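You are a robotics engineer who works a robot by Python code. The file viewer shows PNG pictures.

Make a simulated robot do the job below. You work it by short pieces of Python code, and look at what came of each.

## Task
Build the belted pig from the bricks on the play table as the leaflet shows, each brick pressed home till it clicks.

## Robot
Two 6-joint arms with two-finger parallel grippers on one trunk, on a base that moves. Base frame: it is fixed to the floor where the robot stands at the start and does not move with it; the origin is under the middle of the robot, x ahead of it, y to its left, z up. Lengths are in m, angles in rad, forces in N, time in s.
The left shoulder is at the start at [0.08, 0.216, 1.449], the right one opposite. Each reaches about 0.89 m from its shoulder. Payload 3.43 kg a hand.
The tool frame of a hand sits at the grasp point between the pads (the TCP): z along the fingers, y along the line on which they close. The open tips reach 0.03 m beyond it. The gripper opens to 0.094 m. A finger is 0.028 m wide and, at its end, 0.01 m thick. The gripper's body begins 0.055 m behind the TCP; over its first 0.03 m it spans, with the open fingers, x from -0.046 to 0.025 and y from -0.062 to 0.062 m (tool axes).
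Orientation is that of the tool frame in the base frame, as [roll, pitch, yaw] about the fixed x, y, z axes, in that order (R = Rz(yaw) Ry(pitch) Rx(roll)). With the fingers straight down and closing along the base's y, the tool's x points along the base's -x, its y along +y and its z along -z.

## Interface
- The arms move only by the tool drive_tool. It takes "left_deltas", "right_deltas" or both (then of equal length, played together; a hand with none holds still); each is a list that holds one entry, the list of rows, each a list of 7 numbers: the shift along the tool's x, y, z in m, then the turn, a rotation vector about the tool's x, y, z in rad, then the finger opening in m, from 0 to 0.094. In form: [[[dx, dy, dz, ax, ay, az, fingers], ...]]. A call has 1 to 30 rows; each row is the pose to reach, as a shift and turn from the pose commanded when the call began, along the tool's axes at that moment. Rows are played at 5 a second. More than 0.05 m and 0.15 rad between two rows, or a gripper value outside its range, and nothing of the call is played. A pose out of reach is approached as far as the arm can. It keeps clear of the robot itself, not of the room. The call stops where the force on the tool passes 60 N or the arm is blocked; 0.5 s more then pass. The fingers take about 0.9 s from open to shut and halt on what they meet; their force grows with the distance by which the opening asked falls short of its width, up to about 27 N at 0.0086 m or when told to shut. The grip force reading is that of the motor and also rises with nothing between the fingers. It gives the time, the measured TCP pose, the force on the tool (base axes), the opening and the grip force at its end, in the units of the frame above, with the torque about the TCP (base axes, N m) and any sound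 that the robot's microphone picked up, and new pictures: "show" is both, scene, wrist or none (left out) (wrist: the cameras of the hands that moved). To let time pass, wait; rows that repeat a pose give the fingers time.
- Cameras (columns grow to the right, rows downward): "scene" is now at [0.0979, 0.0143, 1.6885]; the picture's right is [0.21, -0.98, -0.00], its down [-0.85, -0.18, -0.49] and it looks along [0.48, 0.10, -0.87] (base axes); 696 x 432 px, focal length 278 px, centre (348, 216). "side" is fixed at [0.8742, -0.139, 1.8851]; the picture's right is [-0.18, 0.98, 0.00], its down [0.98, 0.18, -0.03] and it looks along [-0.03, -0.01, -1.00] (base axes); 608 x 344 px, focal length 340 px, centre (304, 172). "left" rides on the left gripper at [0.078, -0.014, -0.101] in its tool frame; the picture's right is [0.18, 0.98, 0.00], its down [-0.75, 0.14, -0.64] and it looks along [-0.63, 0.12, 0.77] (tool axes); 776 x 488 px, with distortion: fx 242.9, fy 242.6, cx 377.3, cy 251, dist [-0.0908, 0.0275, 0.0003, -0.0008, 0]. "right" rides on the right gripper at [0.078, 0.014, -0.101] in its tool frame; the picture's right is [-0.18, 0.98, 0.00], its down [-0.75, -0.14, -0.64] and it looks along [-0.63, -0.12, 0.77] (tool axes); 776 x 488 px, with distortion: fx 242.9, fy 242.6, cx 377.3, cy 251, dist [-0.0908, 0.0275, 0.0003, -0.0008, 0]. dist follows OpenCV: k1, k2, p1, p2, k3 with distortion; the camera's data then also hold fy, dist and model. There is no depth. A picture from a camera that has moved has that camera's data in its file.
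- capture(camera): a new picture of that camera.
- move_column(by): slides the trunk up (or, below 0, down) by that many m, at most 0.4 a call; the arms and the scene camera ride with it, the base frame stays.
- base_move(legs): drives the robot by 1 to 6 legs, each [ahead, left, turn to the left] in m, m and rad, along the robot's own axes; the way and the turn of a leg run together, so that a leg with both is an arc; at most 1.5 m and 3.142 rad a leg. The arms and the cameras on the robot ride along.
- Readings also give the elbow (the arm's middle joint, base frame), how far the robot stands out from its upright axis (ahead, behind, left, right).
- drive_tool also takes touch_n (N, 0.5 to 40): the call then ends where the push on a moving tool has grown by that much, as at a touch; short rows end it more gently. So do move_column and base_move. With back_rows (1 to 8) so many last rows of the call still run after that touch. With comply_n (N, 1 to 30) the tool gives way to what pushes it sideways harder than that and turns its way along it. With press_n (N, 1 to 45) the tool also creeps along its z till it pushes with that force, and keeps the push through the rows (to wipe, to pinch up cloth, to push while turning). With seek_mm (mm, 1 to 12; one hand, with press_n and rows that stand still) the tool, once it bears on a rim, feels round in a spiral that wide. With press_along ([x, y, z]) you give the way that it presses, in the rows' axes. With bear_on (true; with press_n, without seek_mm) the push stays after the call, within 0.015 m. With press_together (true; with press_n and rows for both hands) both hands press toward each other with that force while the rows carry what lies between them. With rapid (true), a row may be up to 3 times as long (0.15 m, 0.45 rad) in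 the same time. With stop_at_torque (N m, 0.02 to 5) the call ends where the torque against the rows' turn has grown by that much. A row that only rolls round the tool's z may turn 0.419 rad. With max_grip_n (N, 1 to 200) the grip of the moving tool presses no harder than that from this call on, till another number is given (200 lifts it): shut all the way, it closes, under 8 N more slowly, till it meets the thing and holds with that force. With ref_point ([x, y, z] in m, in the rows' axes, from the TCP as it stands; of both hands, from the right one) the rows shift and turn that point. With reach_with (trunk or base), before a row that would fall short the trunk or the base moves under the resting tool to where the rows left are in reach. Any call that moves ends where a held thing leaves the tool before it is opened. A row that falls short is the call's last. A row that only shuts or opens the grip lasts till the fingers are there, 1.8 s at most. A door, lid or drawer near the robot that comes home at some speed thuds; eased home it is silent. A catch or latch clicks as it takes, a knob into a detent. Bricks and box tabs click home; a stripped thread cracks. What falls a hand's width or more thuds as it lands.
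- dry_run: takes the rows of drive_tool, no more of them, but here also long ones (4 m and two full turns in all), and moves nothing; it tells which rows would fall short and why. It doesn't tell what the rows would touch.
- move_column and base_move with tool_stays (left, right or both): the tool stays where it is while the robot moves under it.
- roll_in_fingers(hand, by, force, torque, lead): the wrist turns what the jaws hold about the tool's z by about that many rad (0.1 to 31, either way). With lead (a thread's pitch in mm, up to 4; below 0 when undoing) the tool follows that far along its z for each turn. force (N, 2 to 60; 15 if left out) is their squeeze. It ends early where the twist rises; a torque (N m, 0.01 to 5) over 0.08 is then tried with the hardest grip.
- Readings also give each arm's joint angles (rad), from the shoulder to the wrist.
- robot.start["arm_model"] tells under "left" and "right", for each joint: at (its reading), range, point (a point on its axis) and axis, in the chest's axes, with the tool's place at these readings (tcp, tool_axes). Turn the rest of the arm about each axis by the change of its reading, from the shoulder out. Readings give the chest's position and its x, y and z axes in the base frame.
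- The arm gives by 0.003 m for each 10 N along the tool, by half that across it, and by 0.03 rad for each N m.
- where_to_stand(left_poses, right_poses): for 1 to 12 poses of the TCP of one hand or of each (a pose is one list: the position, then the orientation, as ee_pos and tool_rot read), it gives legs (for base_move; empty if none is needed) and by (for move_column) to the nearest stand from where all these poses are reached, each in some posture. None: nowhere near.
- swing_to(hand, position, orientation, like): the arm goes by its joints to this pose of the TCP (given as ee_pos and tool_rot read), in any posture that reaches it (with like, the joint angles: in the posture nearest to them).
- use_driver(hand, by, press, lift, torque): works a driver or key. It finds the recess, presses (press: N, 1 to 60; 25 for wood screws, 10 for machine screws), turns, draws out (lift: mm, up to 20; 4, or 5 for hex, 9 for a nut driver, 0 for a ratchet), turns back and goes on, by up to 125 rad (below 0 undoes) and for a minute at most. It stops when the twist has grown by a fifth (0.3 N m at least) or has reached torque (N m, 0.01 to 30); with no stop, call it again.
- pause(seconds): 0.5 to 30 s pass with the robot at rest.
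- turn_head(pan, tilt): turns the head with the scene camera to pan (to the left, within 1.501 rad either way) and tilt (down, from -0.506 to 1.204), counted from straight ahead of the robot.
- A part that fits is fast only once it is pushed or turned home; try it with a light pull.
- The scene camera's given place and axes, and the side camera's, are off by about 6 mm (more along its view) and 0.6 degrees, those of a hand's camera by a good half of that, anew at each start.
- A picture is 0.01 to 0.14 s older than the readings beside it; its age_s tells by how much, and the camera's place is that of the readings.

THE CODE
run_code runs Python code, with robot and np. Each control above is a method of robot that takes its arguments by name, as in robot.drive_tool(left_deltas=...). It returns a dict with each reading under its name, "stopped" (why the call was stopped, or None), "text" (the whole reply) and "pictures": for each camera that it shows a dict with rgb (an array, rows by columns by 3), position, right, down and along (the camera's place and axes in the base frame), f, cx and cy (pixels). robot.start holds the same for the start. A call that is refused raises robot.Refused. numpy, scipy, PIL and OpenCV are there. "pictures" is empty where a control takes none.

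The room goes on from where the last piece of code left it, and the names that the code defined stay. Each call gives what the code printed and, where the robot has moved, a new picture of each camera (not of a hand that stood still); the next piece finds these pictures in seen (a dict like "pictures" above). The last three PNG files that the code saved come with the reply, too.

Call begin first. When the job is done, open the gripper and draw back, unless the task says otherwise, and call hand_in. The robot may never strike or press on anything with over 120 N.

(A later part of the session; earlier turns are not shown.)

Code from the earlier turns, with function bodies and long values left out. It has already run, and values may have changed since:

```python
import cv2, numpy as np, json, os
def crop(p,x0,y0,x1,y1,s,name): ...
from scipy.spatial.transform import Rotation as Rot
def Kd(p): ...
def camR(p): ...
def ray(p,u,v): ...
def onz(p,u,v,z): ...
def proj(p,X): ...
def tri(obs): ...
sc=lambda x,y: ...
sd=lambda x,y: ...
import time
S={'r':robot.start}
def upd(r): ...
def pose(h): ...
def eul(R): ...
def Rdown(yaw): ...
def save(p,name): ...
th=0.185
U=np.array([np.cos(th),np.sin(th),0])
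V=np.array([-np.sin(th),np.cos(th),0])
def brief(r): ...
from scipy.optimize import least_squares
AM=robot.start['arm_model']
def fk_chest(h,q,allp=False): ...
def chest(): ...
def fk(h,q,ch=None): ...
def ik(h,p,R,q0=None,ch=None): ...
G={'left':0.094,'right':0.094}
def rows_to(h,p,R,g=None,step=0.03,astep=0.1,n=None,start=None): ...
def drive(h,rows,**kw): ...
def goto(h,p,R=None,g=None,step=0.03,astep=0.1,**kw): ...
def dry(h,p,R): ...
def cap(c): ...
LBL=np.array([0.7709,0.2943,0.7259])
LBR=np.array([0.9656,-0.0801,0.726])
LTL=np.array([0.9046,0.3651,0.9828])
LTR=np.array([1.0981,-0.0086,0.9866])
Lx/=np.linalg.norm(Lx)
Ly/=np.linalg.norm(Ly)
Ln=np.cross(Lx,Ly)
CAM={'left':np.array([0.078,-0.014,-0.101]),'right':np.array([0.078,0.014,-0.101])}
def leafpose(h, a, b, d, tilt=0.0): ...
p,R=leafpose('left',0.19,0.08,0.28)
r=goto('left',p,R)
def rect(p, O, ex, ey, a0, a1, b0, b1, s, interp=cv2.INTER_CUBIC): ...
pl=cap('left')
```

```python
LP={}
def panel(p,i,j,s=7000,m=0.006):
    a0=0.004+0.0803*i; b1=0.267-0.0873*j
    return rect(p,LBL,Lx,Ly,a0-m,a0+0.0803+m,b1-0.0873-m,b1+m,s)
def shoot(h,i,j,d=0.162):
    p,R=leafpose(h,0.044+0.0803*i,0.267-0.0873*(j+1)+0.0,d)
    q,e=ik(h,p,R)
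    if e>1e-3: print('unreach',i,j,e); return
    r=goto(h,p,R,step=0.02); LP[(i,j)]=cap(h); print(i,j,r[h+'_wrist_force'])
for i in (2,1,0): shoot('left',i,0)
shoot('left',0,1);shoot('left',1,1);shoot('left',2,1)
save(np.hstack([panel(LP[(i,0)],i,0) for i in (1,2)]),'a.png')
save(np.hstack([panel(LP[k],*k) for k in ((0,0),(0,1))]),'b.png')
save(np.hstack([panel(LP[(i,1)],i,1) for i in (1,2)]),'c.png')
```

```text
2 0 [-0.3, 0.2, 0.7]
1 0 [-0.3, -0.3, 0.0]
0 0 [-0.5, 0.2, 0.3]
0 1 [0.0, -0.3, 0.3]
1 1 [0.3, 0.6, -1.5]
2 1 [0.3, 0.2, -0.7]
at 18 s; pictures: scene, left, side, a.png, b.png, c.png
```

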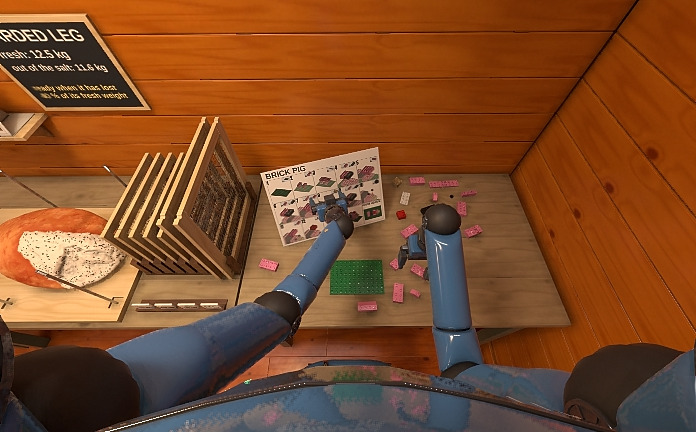

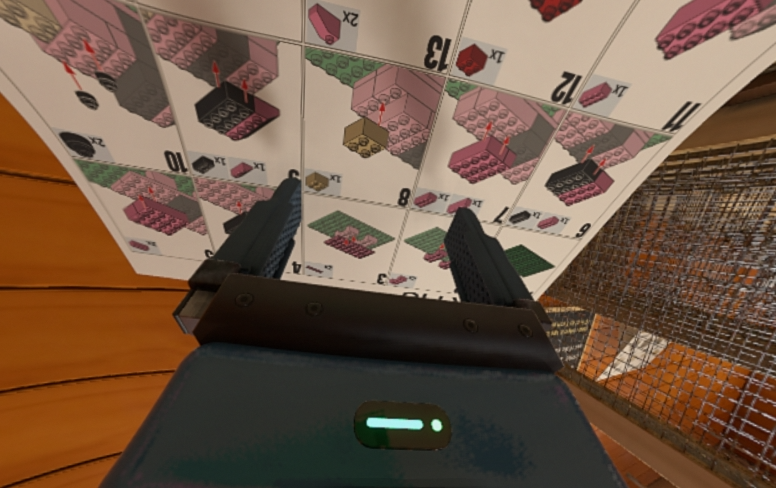

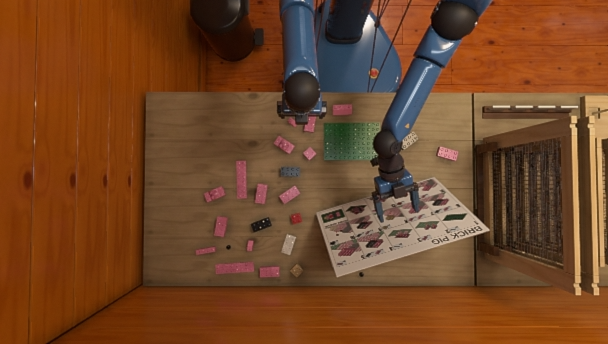

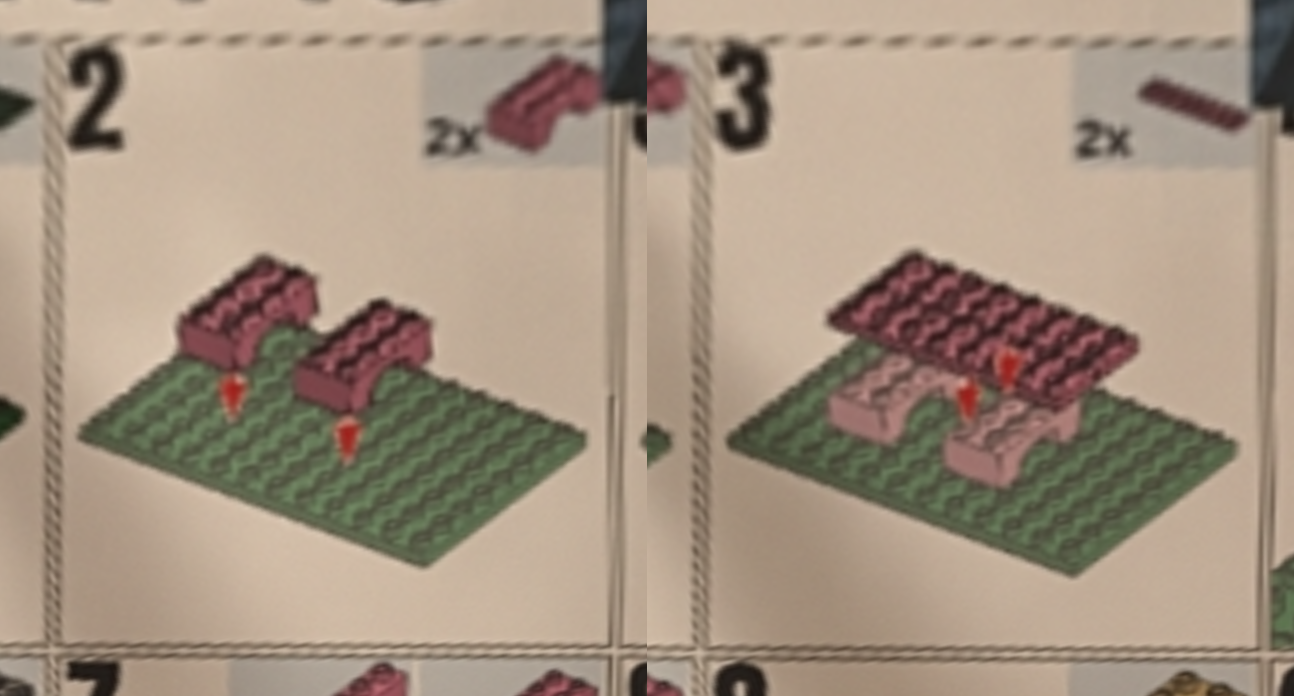

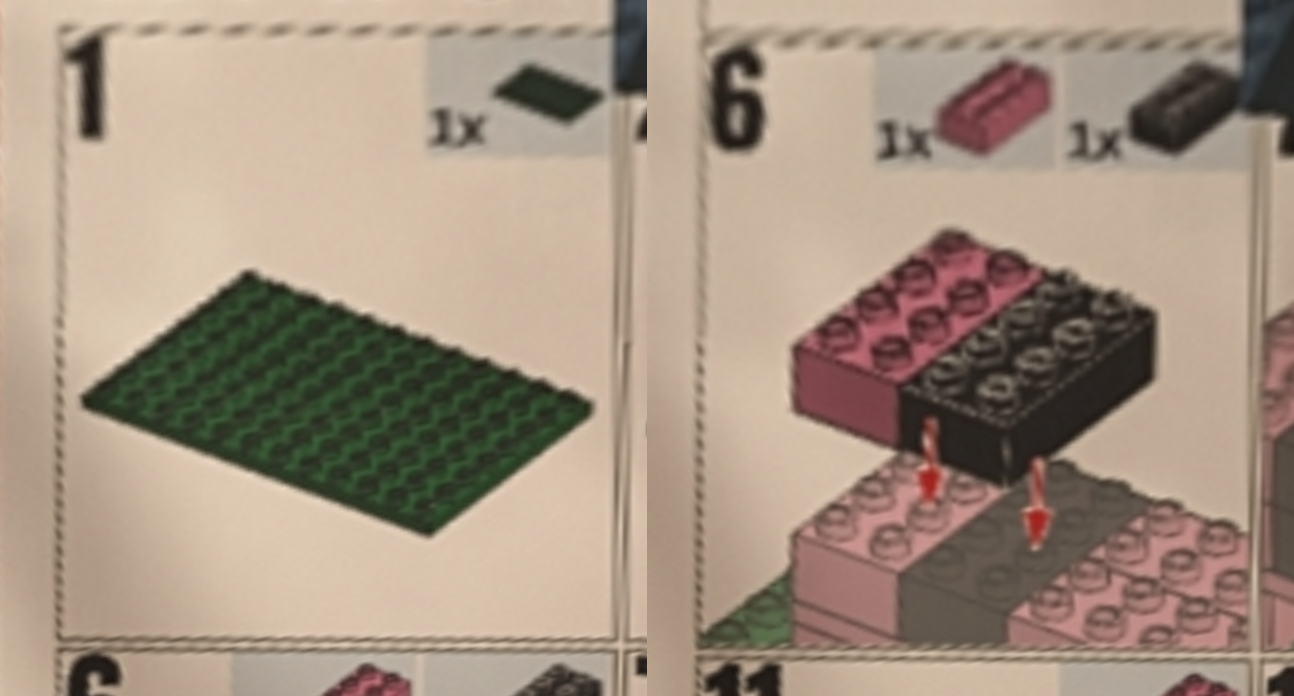

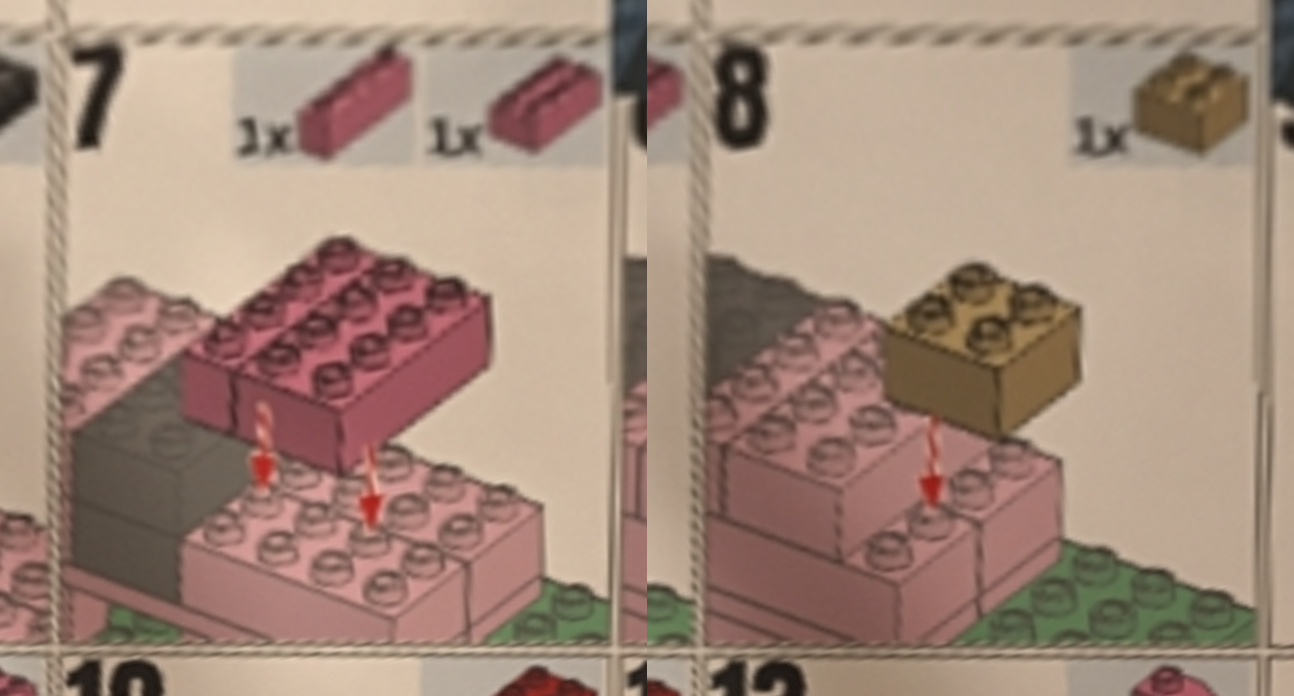

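```python
p,R=leafpose('left',0.2,0.1,0.2); goto('left',p,R)
r=upd(robot.move_column(by=-0.15,tool_stays='both')); brief(r); print(r['left_elbow'],r['right_elbow'],r['right_joint angles'])
for k in ((3,0),(4,0),(4,1),(3,1)): shoot('left',*k)
save(np.hstack([panel(LP[k],*k) for k in ((3,0),(4,0)) if k in LP]),'a.png')
save(np.hstack([panel(LP[k],*k) for k in ((3,1),(4,1)) if k in LP]),'b.png')
for i in range(5):
    p,R=leafpose('left',0.044+0.0803*i,0.005,0.162); q,e=ik('left',p,R); print(i,p,q,e, 'cam',p+R@CAM['left'])
```

```text
t=20.1 stopped=None
 left: pos=[0.8617, 0.1312, 0.9304] rot=[-3.124, 1.047, -2.656] F=[-0.2, 0.0, 0.2] M=[0.02, 0.0, -0.01] gap=0.0942 grip=0.0
 right: pos=[0.684, -0.1769, 0.9774] rot=[-3.142, 0.0, -2.96] F=[0.2, -1.0, -0.7] M=[0.01, -0.02, 0.01] gap=0.0937 grip=0.0
[0.4029, 0.133, 1.1054] [0.3894, -0.2499, 1.0804] [-0.056, -0.01, 0.0, 2.012, 0.0, -2.002, 0.056]
3 0 [-0.2, -0.1, 0.3]
unreach 4 0 0.019826482208556467
unreach 4 1 0.035616836641299374
3 1 [-0.1, 0.1, -0.8]
0 [0.7748 0.2631 0.8285] [-0.1408  0.0595  0.      1.1331 -1.1135 -0.417   1.3121] 2.251847210256872e-13 cam [0.669  0.1923 0.812 ]
1 [0.8118 0.1918 0.8288] [-0.333   0.1918  0.      0.9631 -1.2325 -0.5667  1.5309] 1.076861382537973e-13 cam [0.706  0.121  0.8124]
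2 [0.8488 0.1205 0.8292] [-0.4834  0.4086  0.      0.6316 -1.3707 -0.6661  1.7837] 4.2806294843317137e-13 cam [0.743  0.0498 0.8128]
3 [0.8858 0.0493 0.8296] [-0.5815  0.6671  0.      0.2181 -1.4956 -0.6706  2.0276] 0.021128565971523024 cam [ 0.78   -0.0215  0.8132]
4 [ 0.9228 -0.022   0.83  ] [-0.6467  0.7268  0.      0.218  -1.3725 -0.634   1.9293] 0.059650431602391654 cam [ 0.8169 -0.0928  0.8135]
at 24 s; pictures: scene, left, side, a.png, b.png
```

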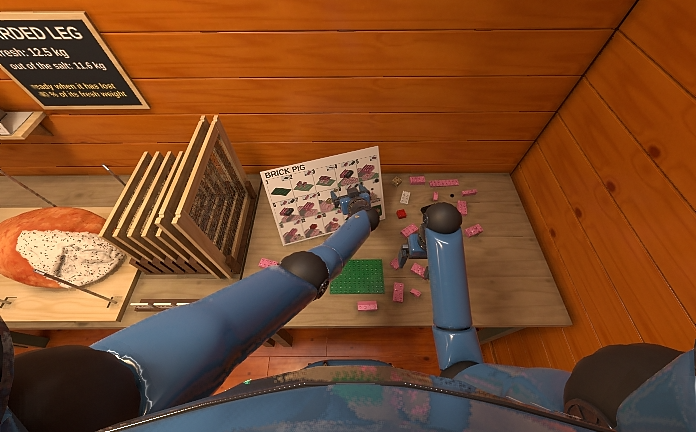

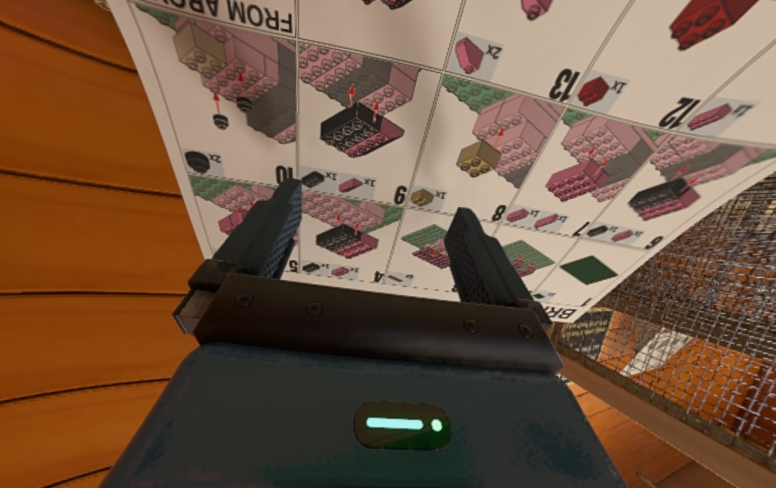

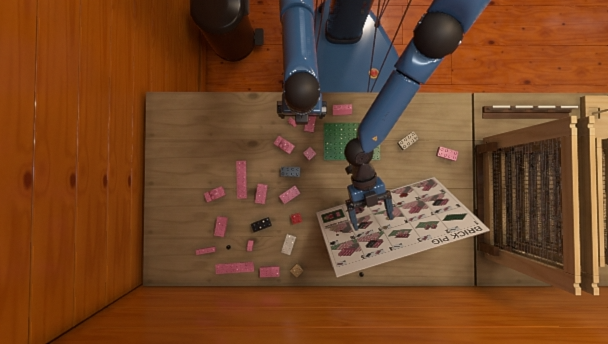

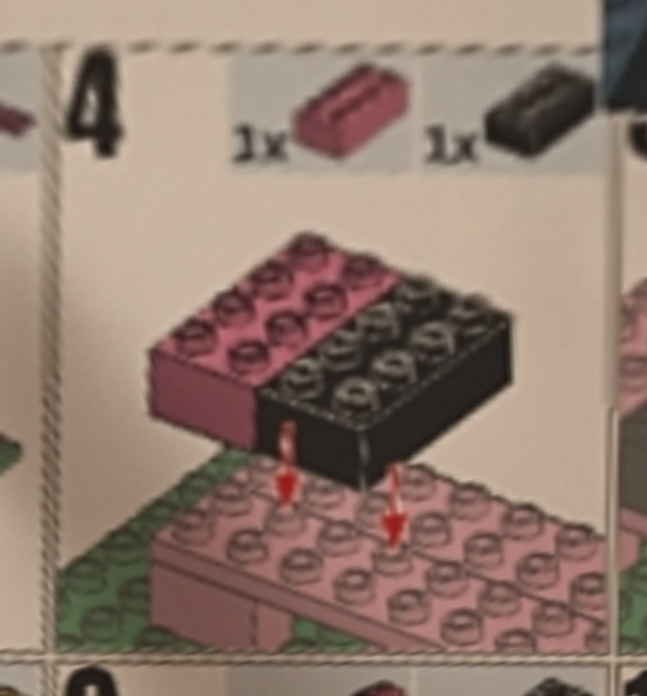

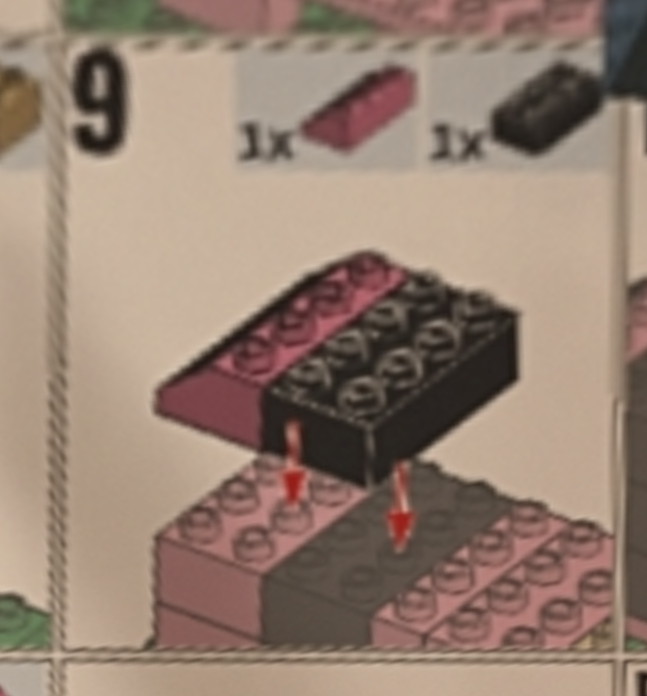

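```python
p,R=leafpose('left',0.2,0.1,0.2); goto('left',p,R)
r=upd(robot.move_column(by=-0.12,tool_stays='left')); brief(r); print(r['chest position'])
p,R=pose('right'); goto('right',p-0.12*V+[0,0,0.0],R)
for k in ((4,0),(4,1),(4,2),(3,2),(2,2),(1,2),(0,2)): shoot('left',*k)
save(np.hstack([panel(LP[k],*k) for k in ((4,0),(4,1)) if k in LP]),'a.png')
save(np.hstack([panel(LP[k],*k) for k in ((0,2),(1,2),(2,2)) if k in LP]),'b.png')
save(np.hstack([panel(LP[k],*k,s=9000) for k in ((3,2),(4,2)) if k in LP]),'c.png')
```

```text
t=27.4 stopped=None
 left: pos=[0.8602, 0.1298, 0.9302] rot=[-3.125, 1.038, -2.648] F=[-0.5, -0.1, -0.3] M=[0.03, -0.02, 0.02] gap=0.0942 grip=0.0
 right: pos=[0.6823, -0.1766, 0.8568] rot=[-3.142, 0.0, -2.96] F=[0.3, -0.5, -0.4] M=[0.03, 0.02, 0.0] gap=0.0937 grip=0.1
[0.2382, -0.0579, 1.3224]
4 0 [0.1, -0.2, -0.2]
goto left stopped None err [-0.0013  0.0025  0.0015] 0.007
4 1 [0.3, 0.8, -0.4]
4 2 [0.2, -0.1, 0.7]
3 2 [-0.3, 0.1, 0.6]
2 2 [-0.3, -0.5, 0.0]
1 2 [-0.6, 0.3, -0.3]
0 2 [-0.2, -0.4, -0.2]
at 40 s; pictures: scene, right, left, side, a.png, b.png, c.png
```

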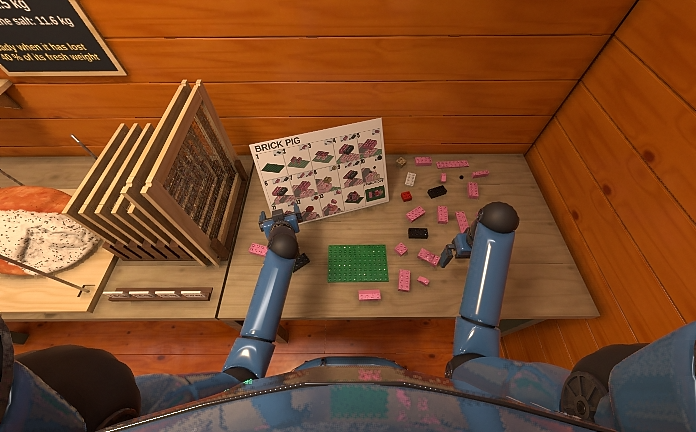

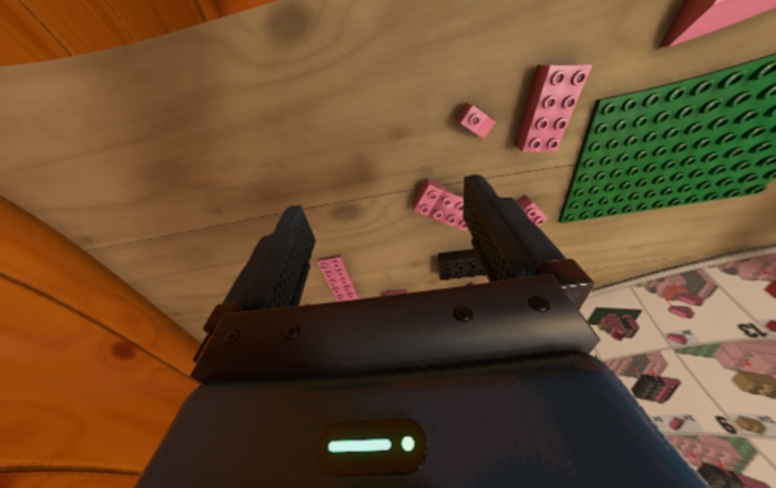

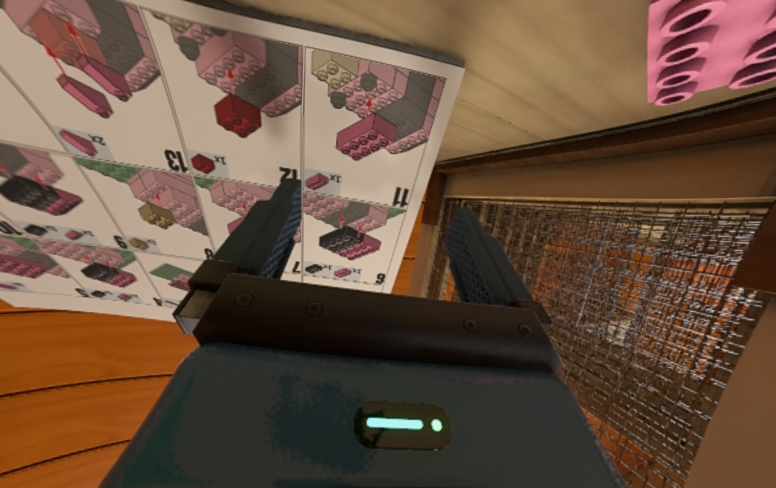

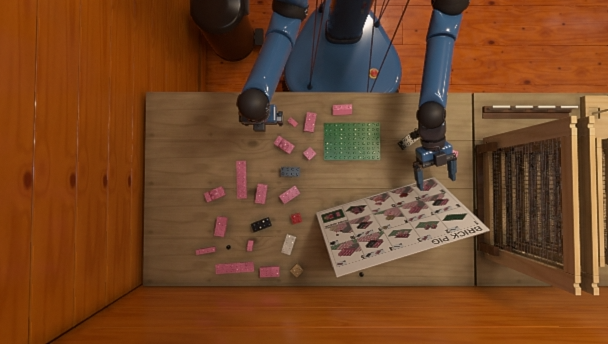

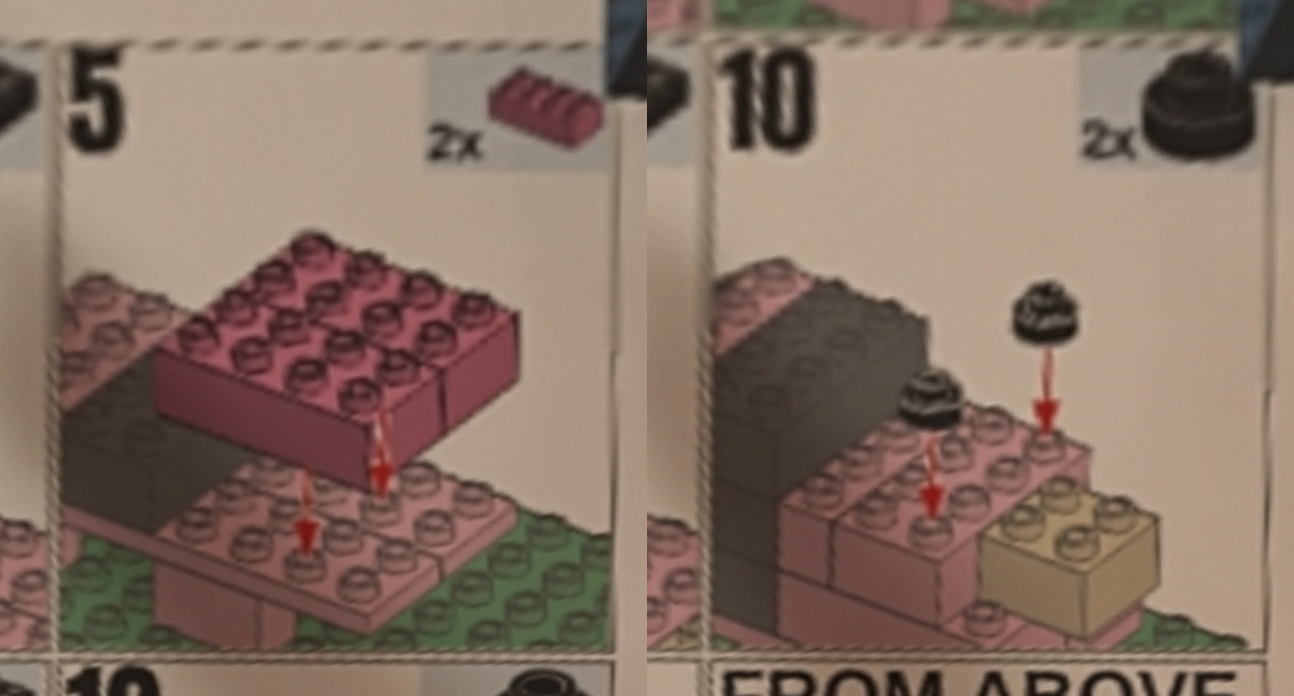

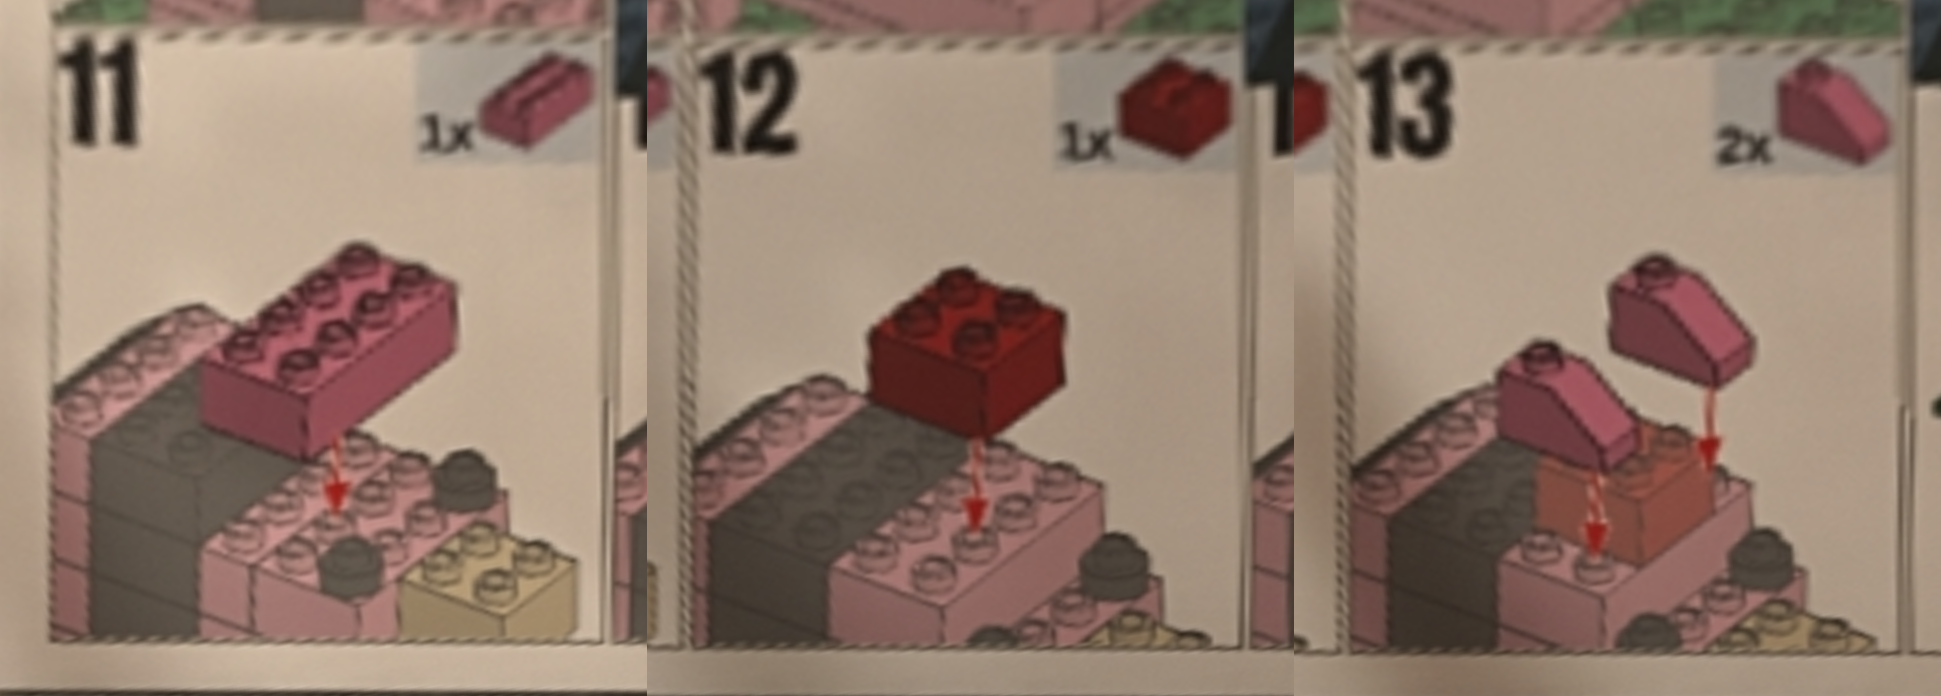

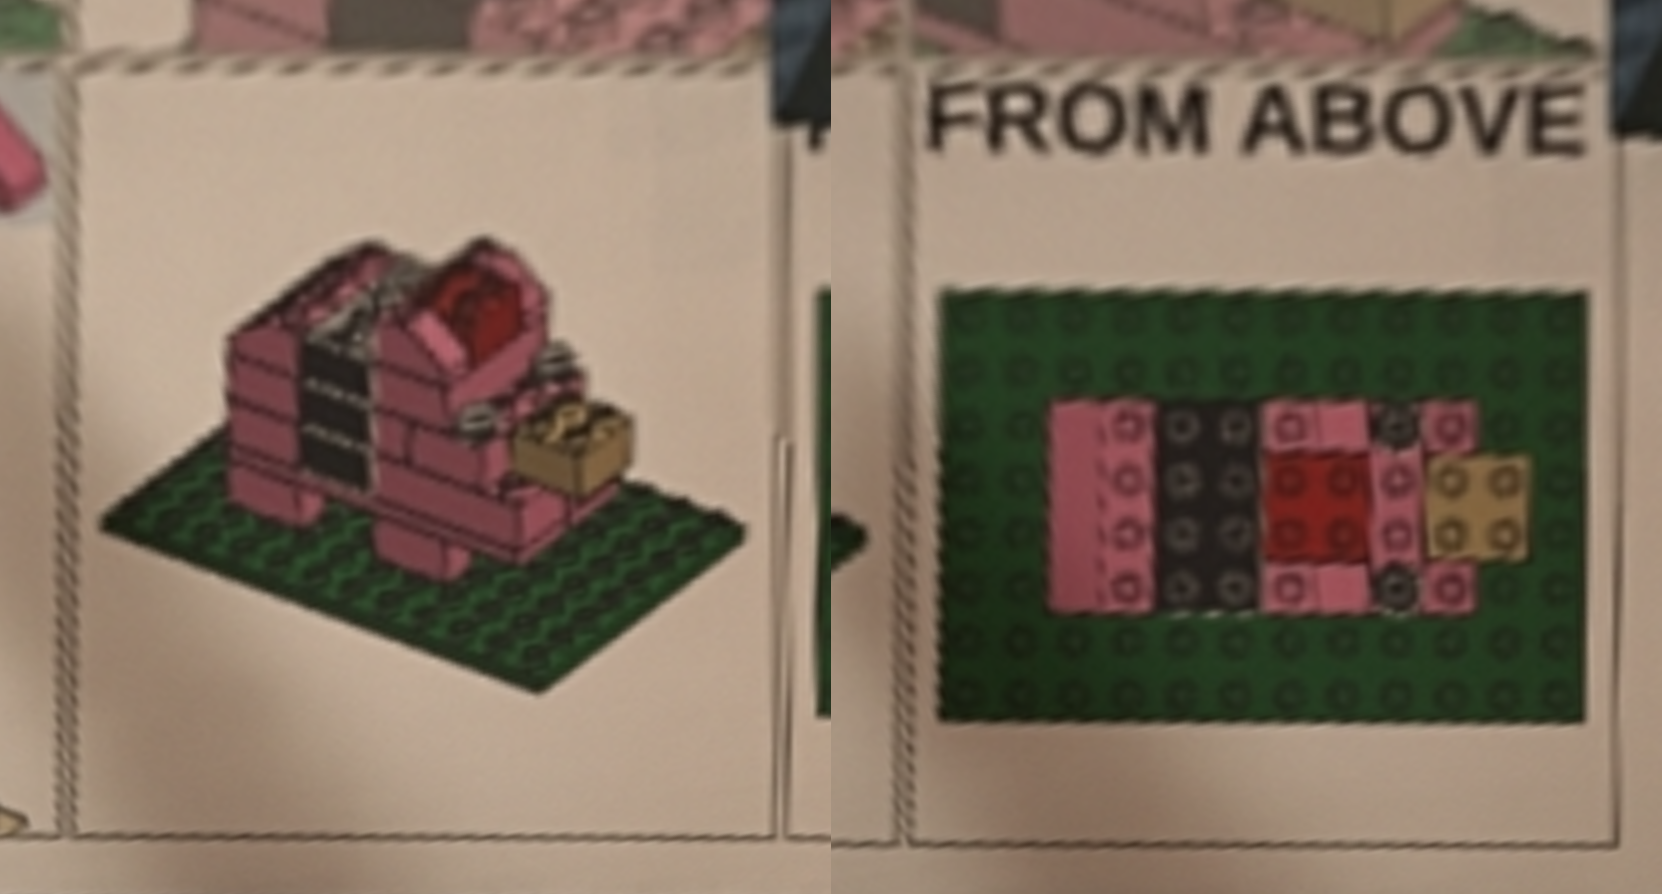

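```python
import pickle
pickle.dump(LP,open('leaflet.pkl','wb'))
t0=time.time()
def uv(u,v,z): return u*U+v*V+np.array([0,0,z])
def touv(X): X=np.asarray(X); return np.array([X@U,X@V,X[2]])
p,R=leafpose('left',0.06,0.06,0.25); goto('left',p,R)
pk=uv(0.66,0.13,0.88); print(ik('left',pk,Rdown(th)))
goto('left',pk,Rdown(th))
p=uv(0.70,-0.134,0.81); print(ik('right',p,Rdown(th)))
goto('right',uv(0.70,-0.134,0.857),Rdown(th)); r=goto('right',p,Rdown(th)); brief(r)
pr=cap('right'); crop(pr,200,0,560,260,4,'a.png'); print(time.time()-t0)
```

```text
(array([ 0.0452,  0.033 ,  0.    ,  2.0261, -0.    , -2.0071, -0.0427]), np.float64(0.012514311267384854))
goto left stopped None err [ 0.007  -0.0007  0.0003] 0.083
(array([-0.433 ,  0.2325,  0.    ,  1.5692,  0.0001, -1.8013,  0.4305]), np.float64(5.516651841456696e-13))
t=47.6 stopped=None
 left: pos=[0.6321, 0.2483, 0.8805] rot=[3.136, 0.08, -2.933] F=[-0.2, -0.2, -0.4] M=[0.03, -0.02, 0.02] gap=0.0942 grip=0.0
 right: pos=[0.7122, -0.0023, 0.8082] rot=[-3.14, -0.002, -2.951] F=[0.8, -0.1, -0.9] M=[-0.01, 0.01, -0.01] gap=0.0937 grip=0.1
5.3698930740356445
at 48 s; pictures: scene, right, left, side, a.png
```

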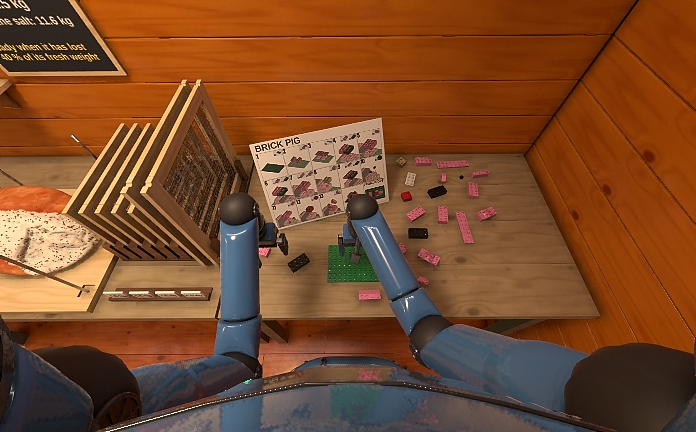

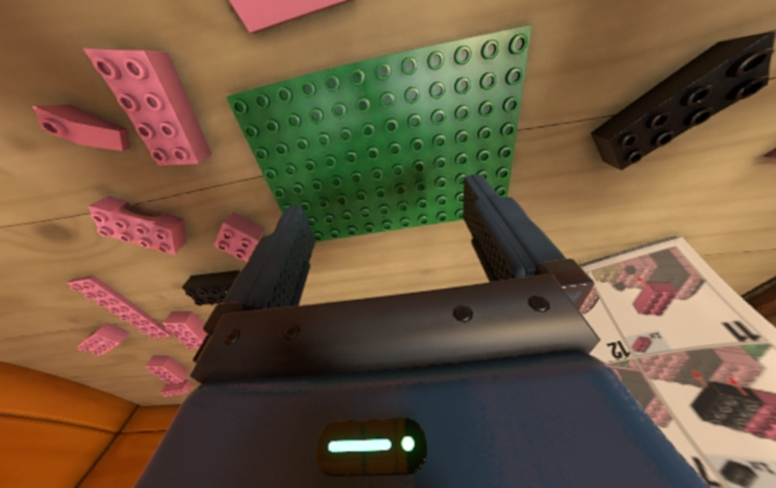

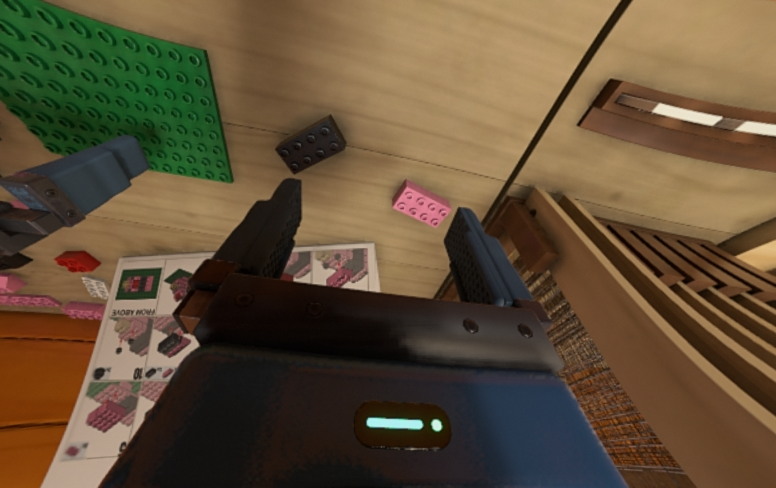

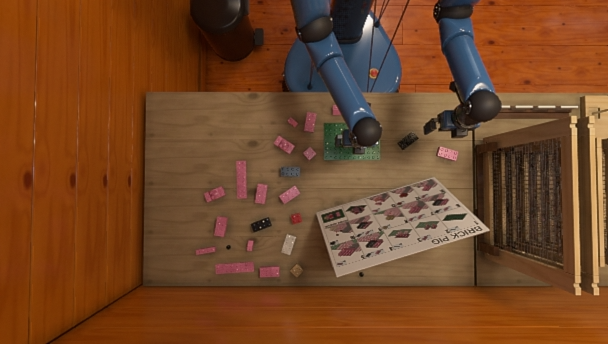

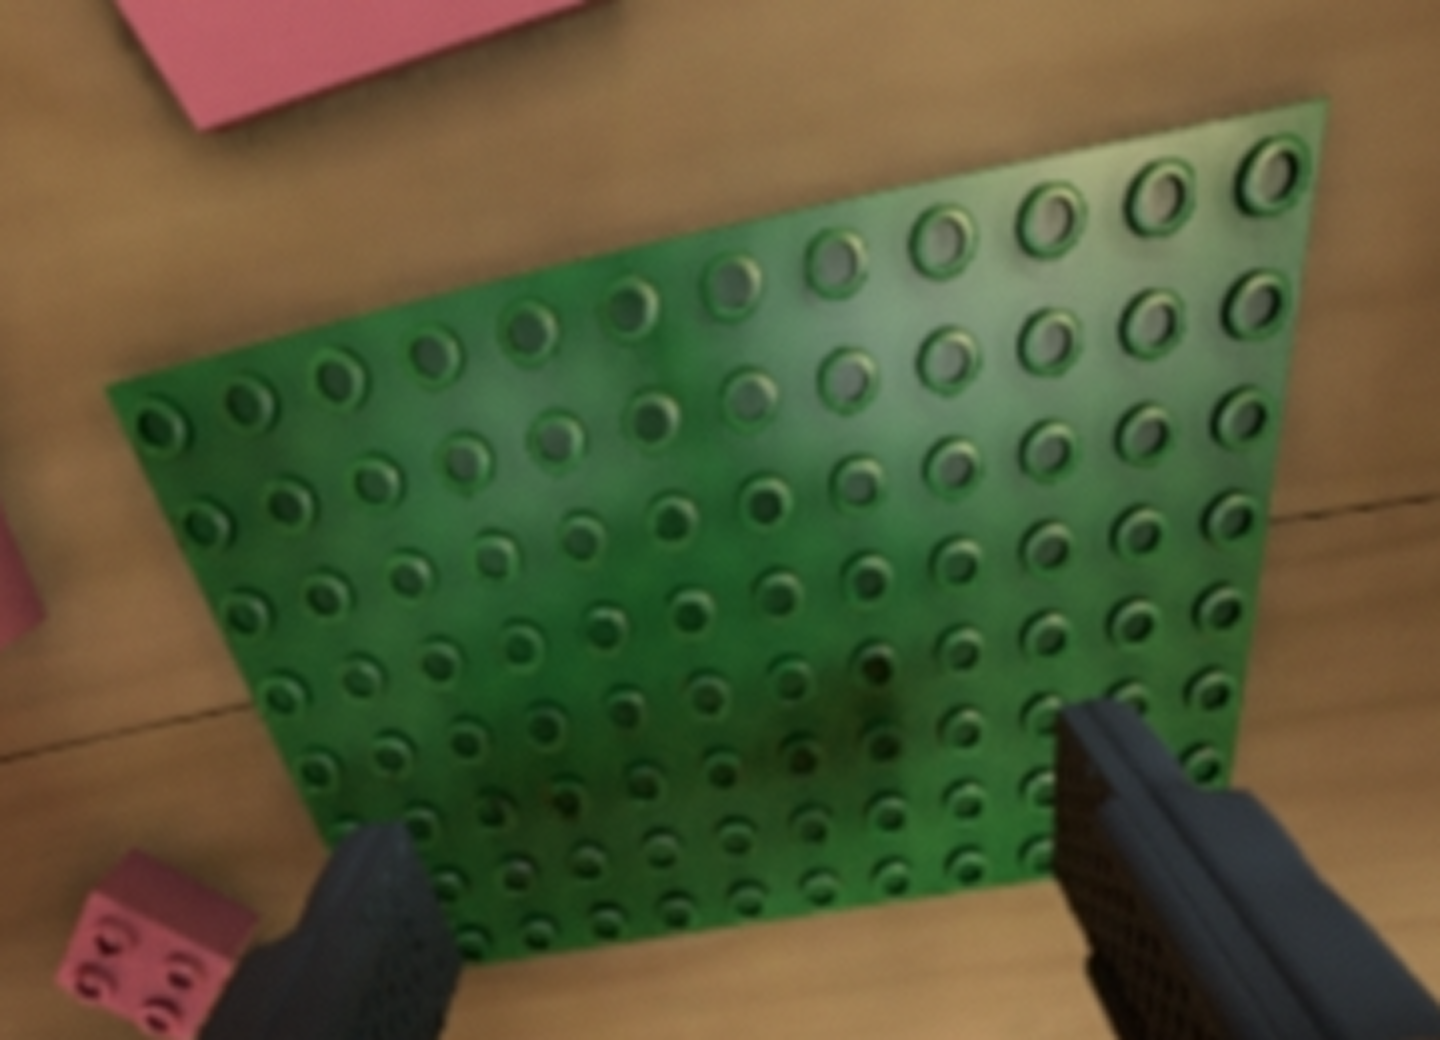

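```python
PC=uv(0.689,-0.134,0.72)
def shot(h):
    p=dict(cap(h)); p['tcp'],p['Rt']=pose(h); p['hand']=h; p['q']=list(S['r'][h+'_joint angles']); return p
def calviews(h,views):
    out=[]
    for yaw,z,ox,oy,tx,ty in views:
        R=Rdown(th+yaw)@Rot.from_euler('xy',[tx,ty]).as_matrix()
        # plate centre at (ox,oy) in the tool frame, z below the TCP
        p=PC-R@np.array([ox,oy,z])
        q,e=ik(h,p,R)
        if e>1e-3 or p[2]<0.785: print('skip',yaw,z,e,p); continue
        goto(h,p,R,astep=0.13); upd(robot.pause(seconds=0.5)); out.append(shot(h))
        pp,RR=pose(h); print(yaw,z,'err',pp-p,Rot.from_matrix(RR@R.T).as_rotvec(),S['r']['chest position'])
    return out
views=[(0,0.075,0.01,0,0,0),(0,0.13,0.01,0.01,0,0),(0,0.12,0.0,0,0,0.3),(0,0.1,0.0,0,0.25,0),(0,0.1,0.0,0,-0.25,0),(0.7,0.1,0.0,0,0,0),(1.57,0.08,-0.01,0,0,0),(1.57,0.13,0,0.02,0,0),(2.3,0.1,0,0,0,0),(1.2,0.1,0,0,0,-0.2),(0,0.08,0.0,-0.04,0,0),(-0.8,0.1,0,0,0,0),(-1.57,0.08,-0.01,0,0,0),(-1.57,0.13,0,-0.02,0,0),(-2.3,0.1,0,0,0,0),(-3.0,0.09,0,0,0,0),(-1.5,0.1,0,0,0,0.2),(0,0.08,0.0,0.04,0,0)]
CR=calviews('right',views)
def sheet(ims,n,name,s=1):
    ims=[cv2.resize(i,None,fx=s,fy=s,interpolation=cv2.INTER_AREA) if s!=1 else i for i in ims]
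    while len(ims)%n: ims.append(np.zeros_like(ims[0]))
    save(np.vstack([np.hstack(ims[k:k+n]) for k in range(0,len(ims),n)]),name)
sheet([p['rgb'][:300,130:630] for p in CR],4,'a.png',0.7)
```

```text
0 0.075 err [-0.0009  0.0009  0.0006] [-0.0019  0.0017 -0.0044] [0.2381, -0.0579, 1.3224]
goto right stopped None err [ 0.0001 -0.0016 -0.0033] 0.004
0 0.13 err [ 0.0001 -0.0015 -0.0034] [ 0.0018 -0.0007  0.0036] [0.2382, -0.0578, 1.3224]
skip 0 0.12 0.0011200384872662188 [0.7367 0.0015 0.8346]
goto right stopped None err [-0.0004  0.0014  0.0028] 0.007
0 0.1 err [-0.0004  0.0013  0.0025] [ 0.0013 -0.0048  0.0016] [0.2385, -0.0588, 1.3232]
0 0.1 err [-0.0004 -0.0016 -0.0015] [ 0.0008  0.0042 -0.0044] [0.2372, -0.0592, 1.3222]
goto right stopped None err [ 0.0022 -0.0006  0.0026] 0.007
0.7 0.1 err [ 0.0023 -0.0007  0.0025] [-0.0002 -0.0019  0.0026] [0.2379, -0.059, 1.3242]
1.57 0.08 err [-0.0025  0.0011 -0.0001] [-0.0009 -0.0008  0.0026] [0.238, -0.0591, 1.3242]
1.57 0.13 err [-0.0002 -0.0024 -0.0007] [-0.0013  0.0014  0.0016] [0.2381, -0.059, 1.3242]
2.3 0.1 err [-0.0001  0.0006 -0.0006] [-0.0037 -0.0022 -0.0054] [0.238, -0.0592, 1.3242]
1.2 0.1 err [0.0024 0.0005 0.0008] [0.0064 0.0014 0.0001] [0.2379, -0.0592, 1.3242]
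0 0.08 err [-0.0008  0.0007 -0.0008] [-0.0006 -0.0052  0.0006] [0.2381, -0.059, 1.3242]
-0.8 0.1 err [-0.0007 -0.0002  0.    ] [0.003  0.0015 0.0024] [0.238, -0.0591, 1.3242]
-1.57 0.08 err [0.0001 0.0006 0.0006] [-0.0059  0.0046 -0.0016] [0.238, -0.0591, 1.3242]
-1.57 0.13 err [0.0015 0.0011 0.0012] [ 0.0034 -0.002  -0.0006] [0.238, -0.0592, 1.3242]
-2.3 0.1 err [-0.001  -0.     -0.0008] [ 0.0029 -0.001   0.0004] [0.238, -0.0591, 1.3242]
skip -3.0 0.09 0.07798172861014341 [ 0.7019 -0.005   0.81  ]
-1.5 0.1 err [-0.0003 -0.0019  0.0001] [ 0.0023 -0.001  -0.0029] [0.238, -0.0592, 1.3242]
0 0.08 err [0.0005 0.001  0.0001] [-0.007   0.0017  0.0046] [0.238, -0.0591, 1.3242]
at 80 s; pictures: scene, right, side, a.png
```

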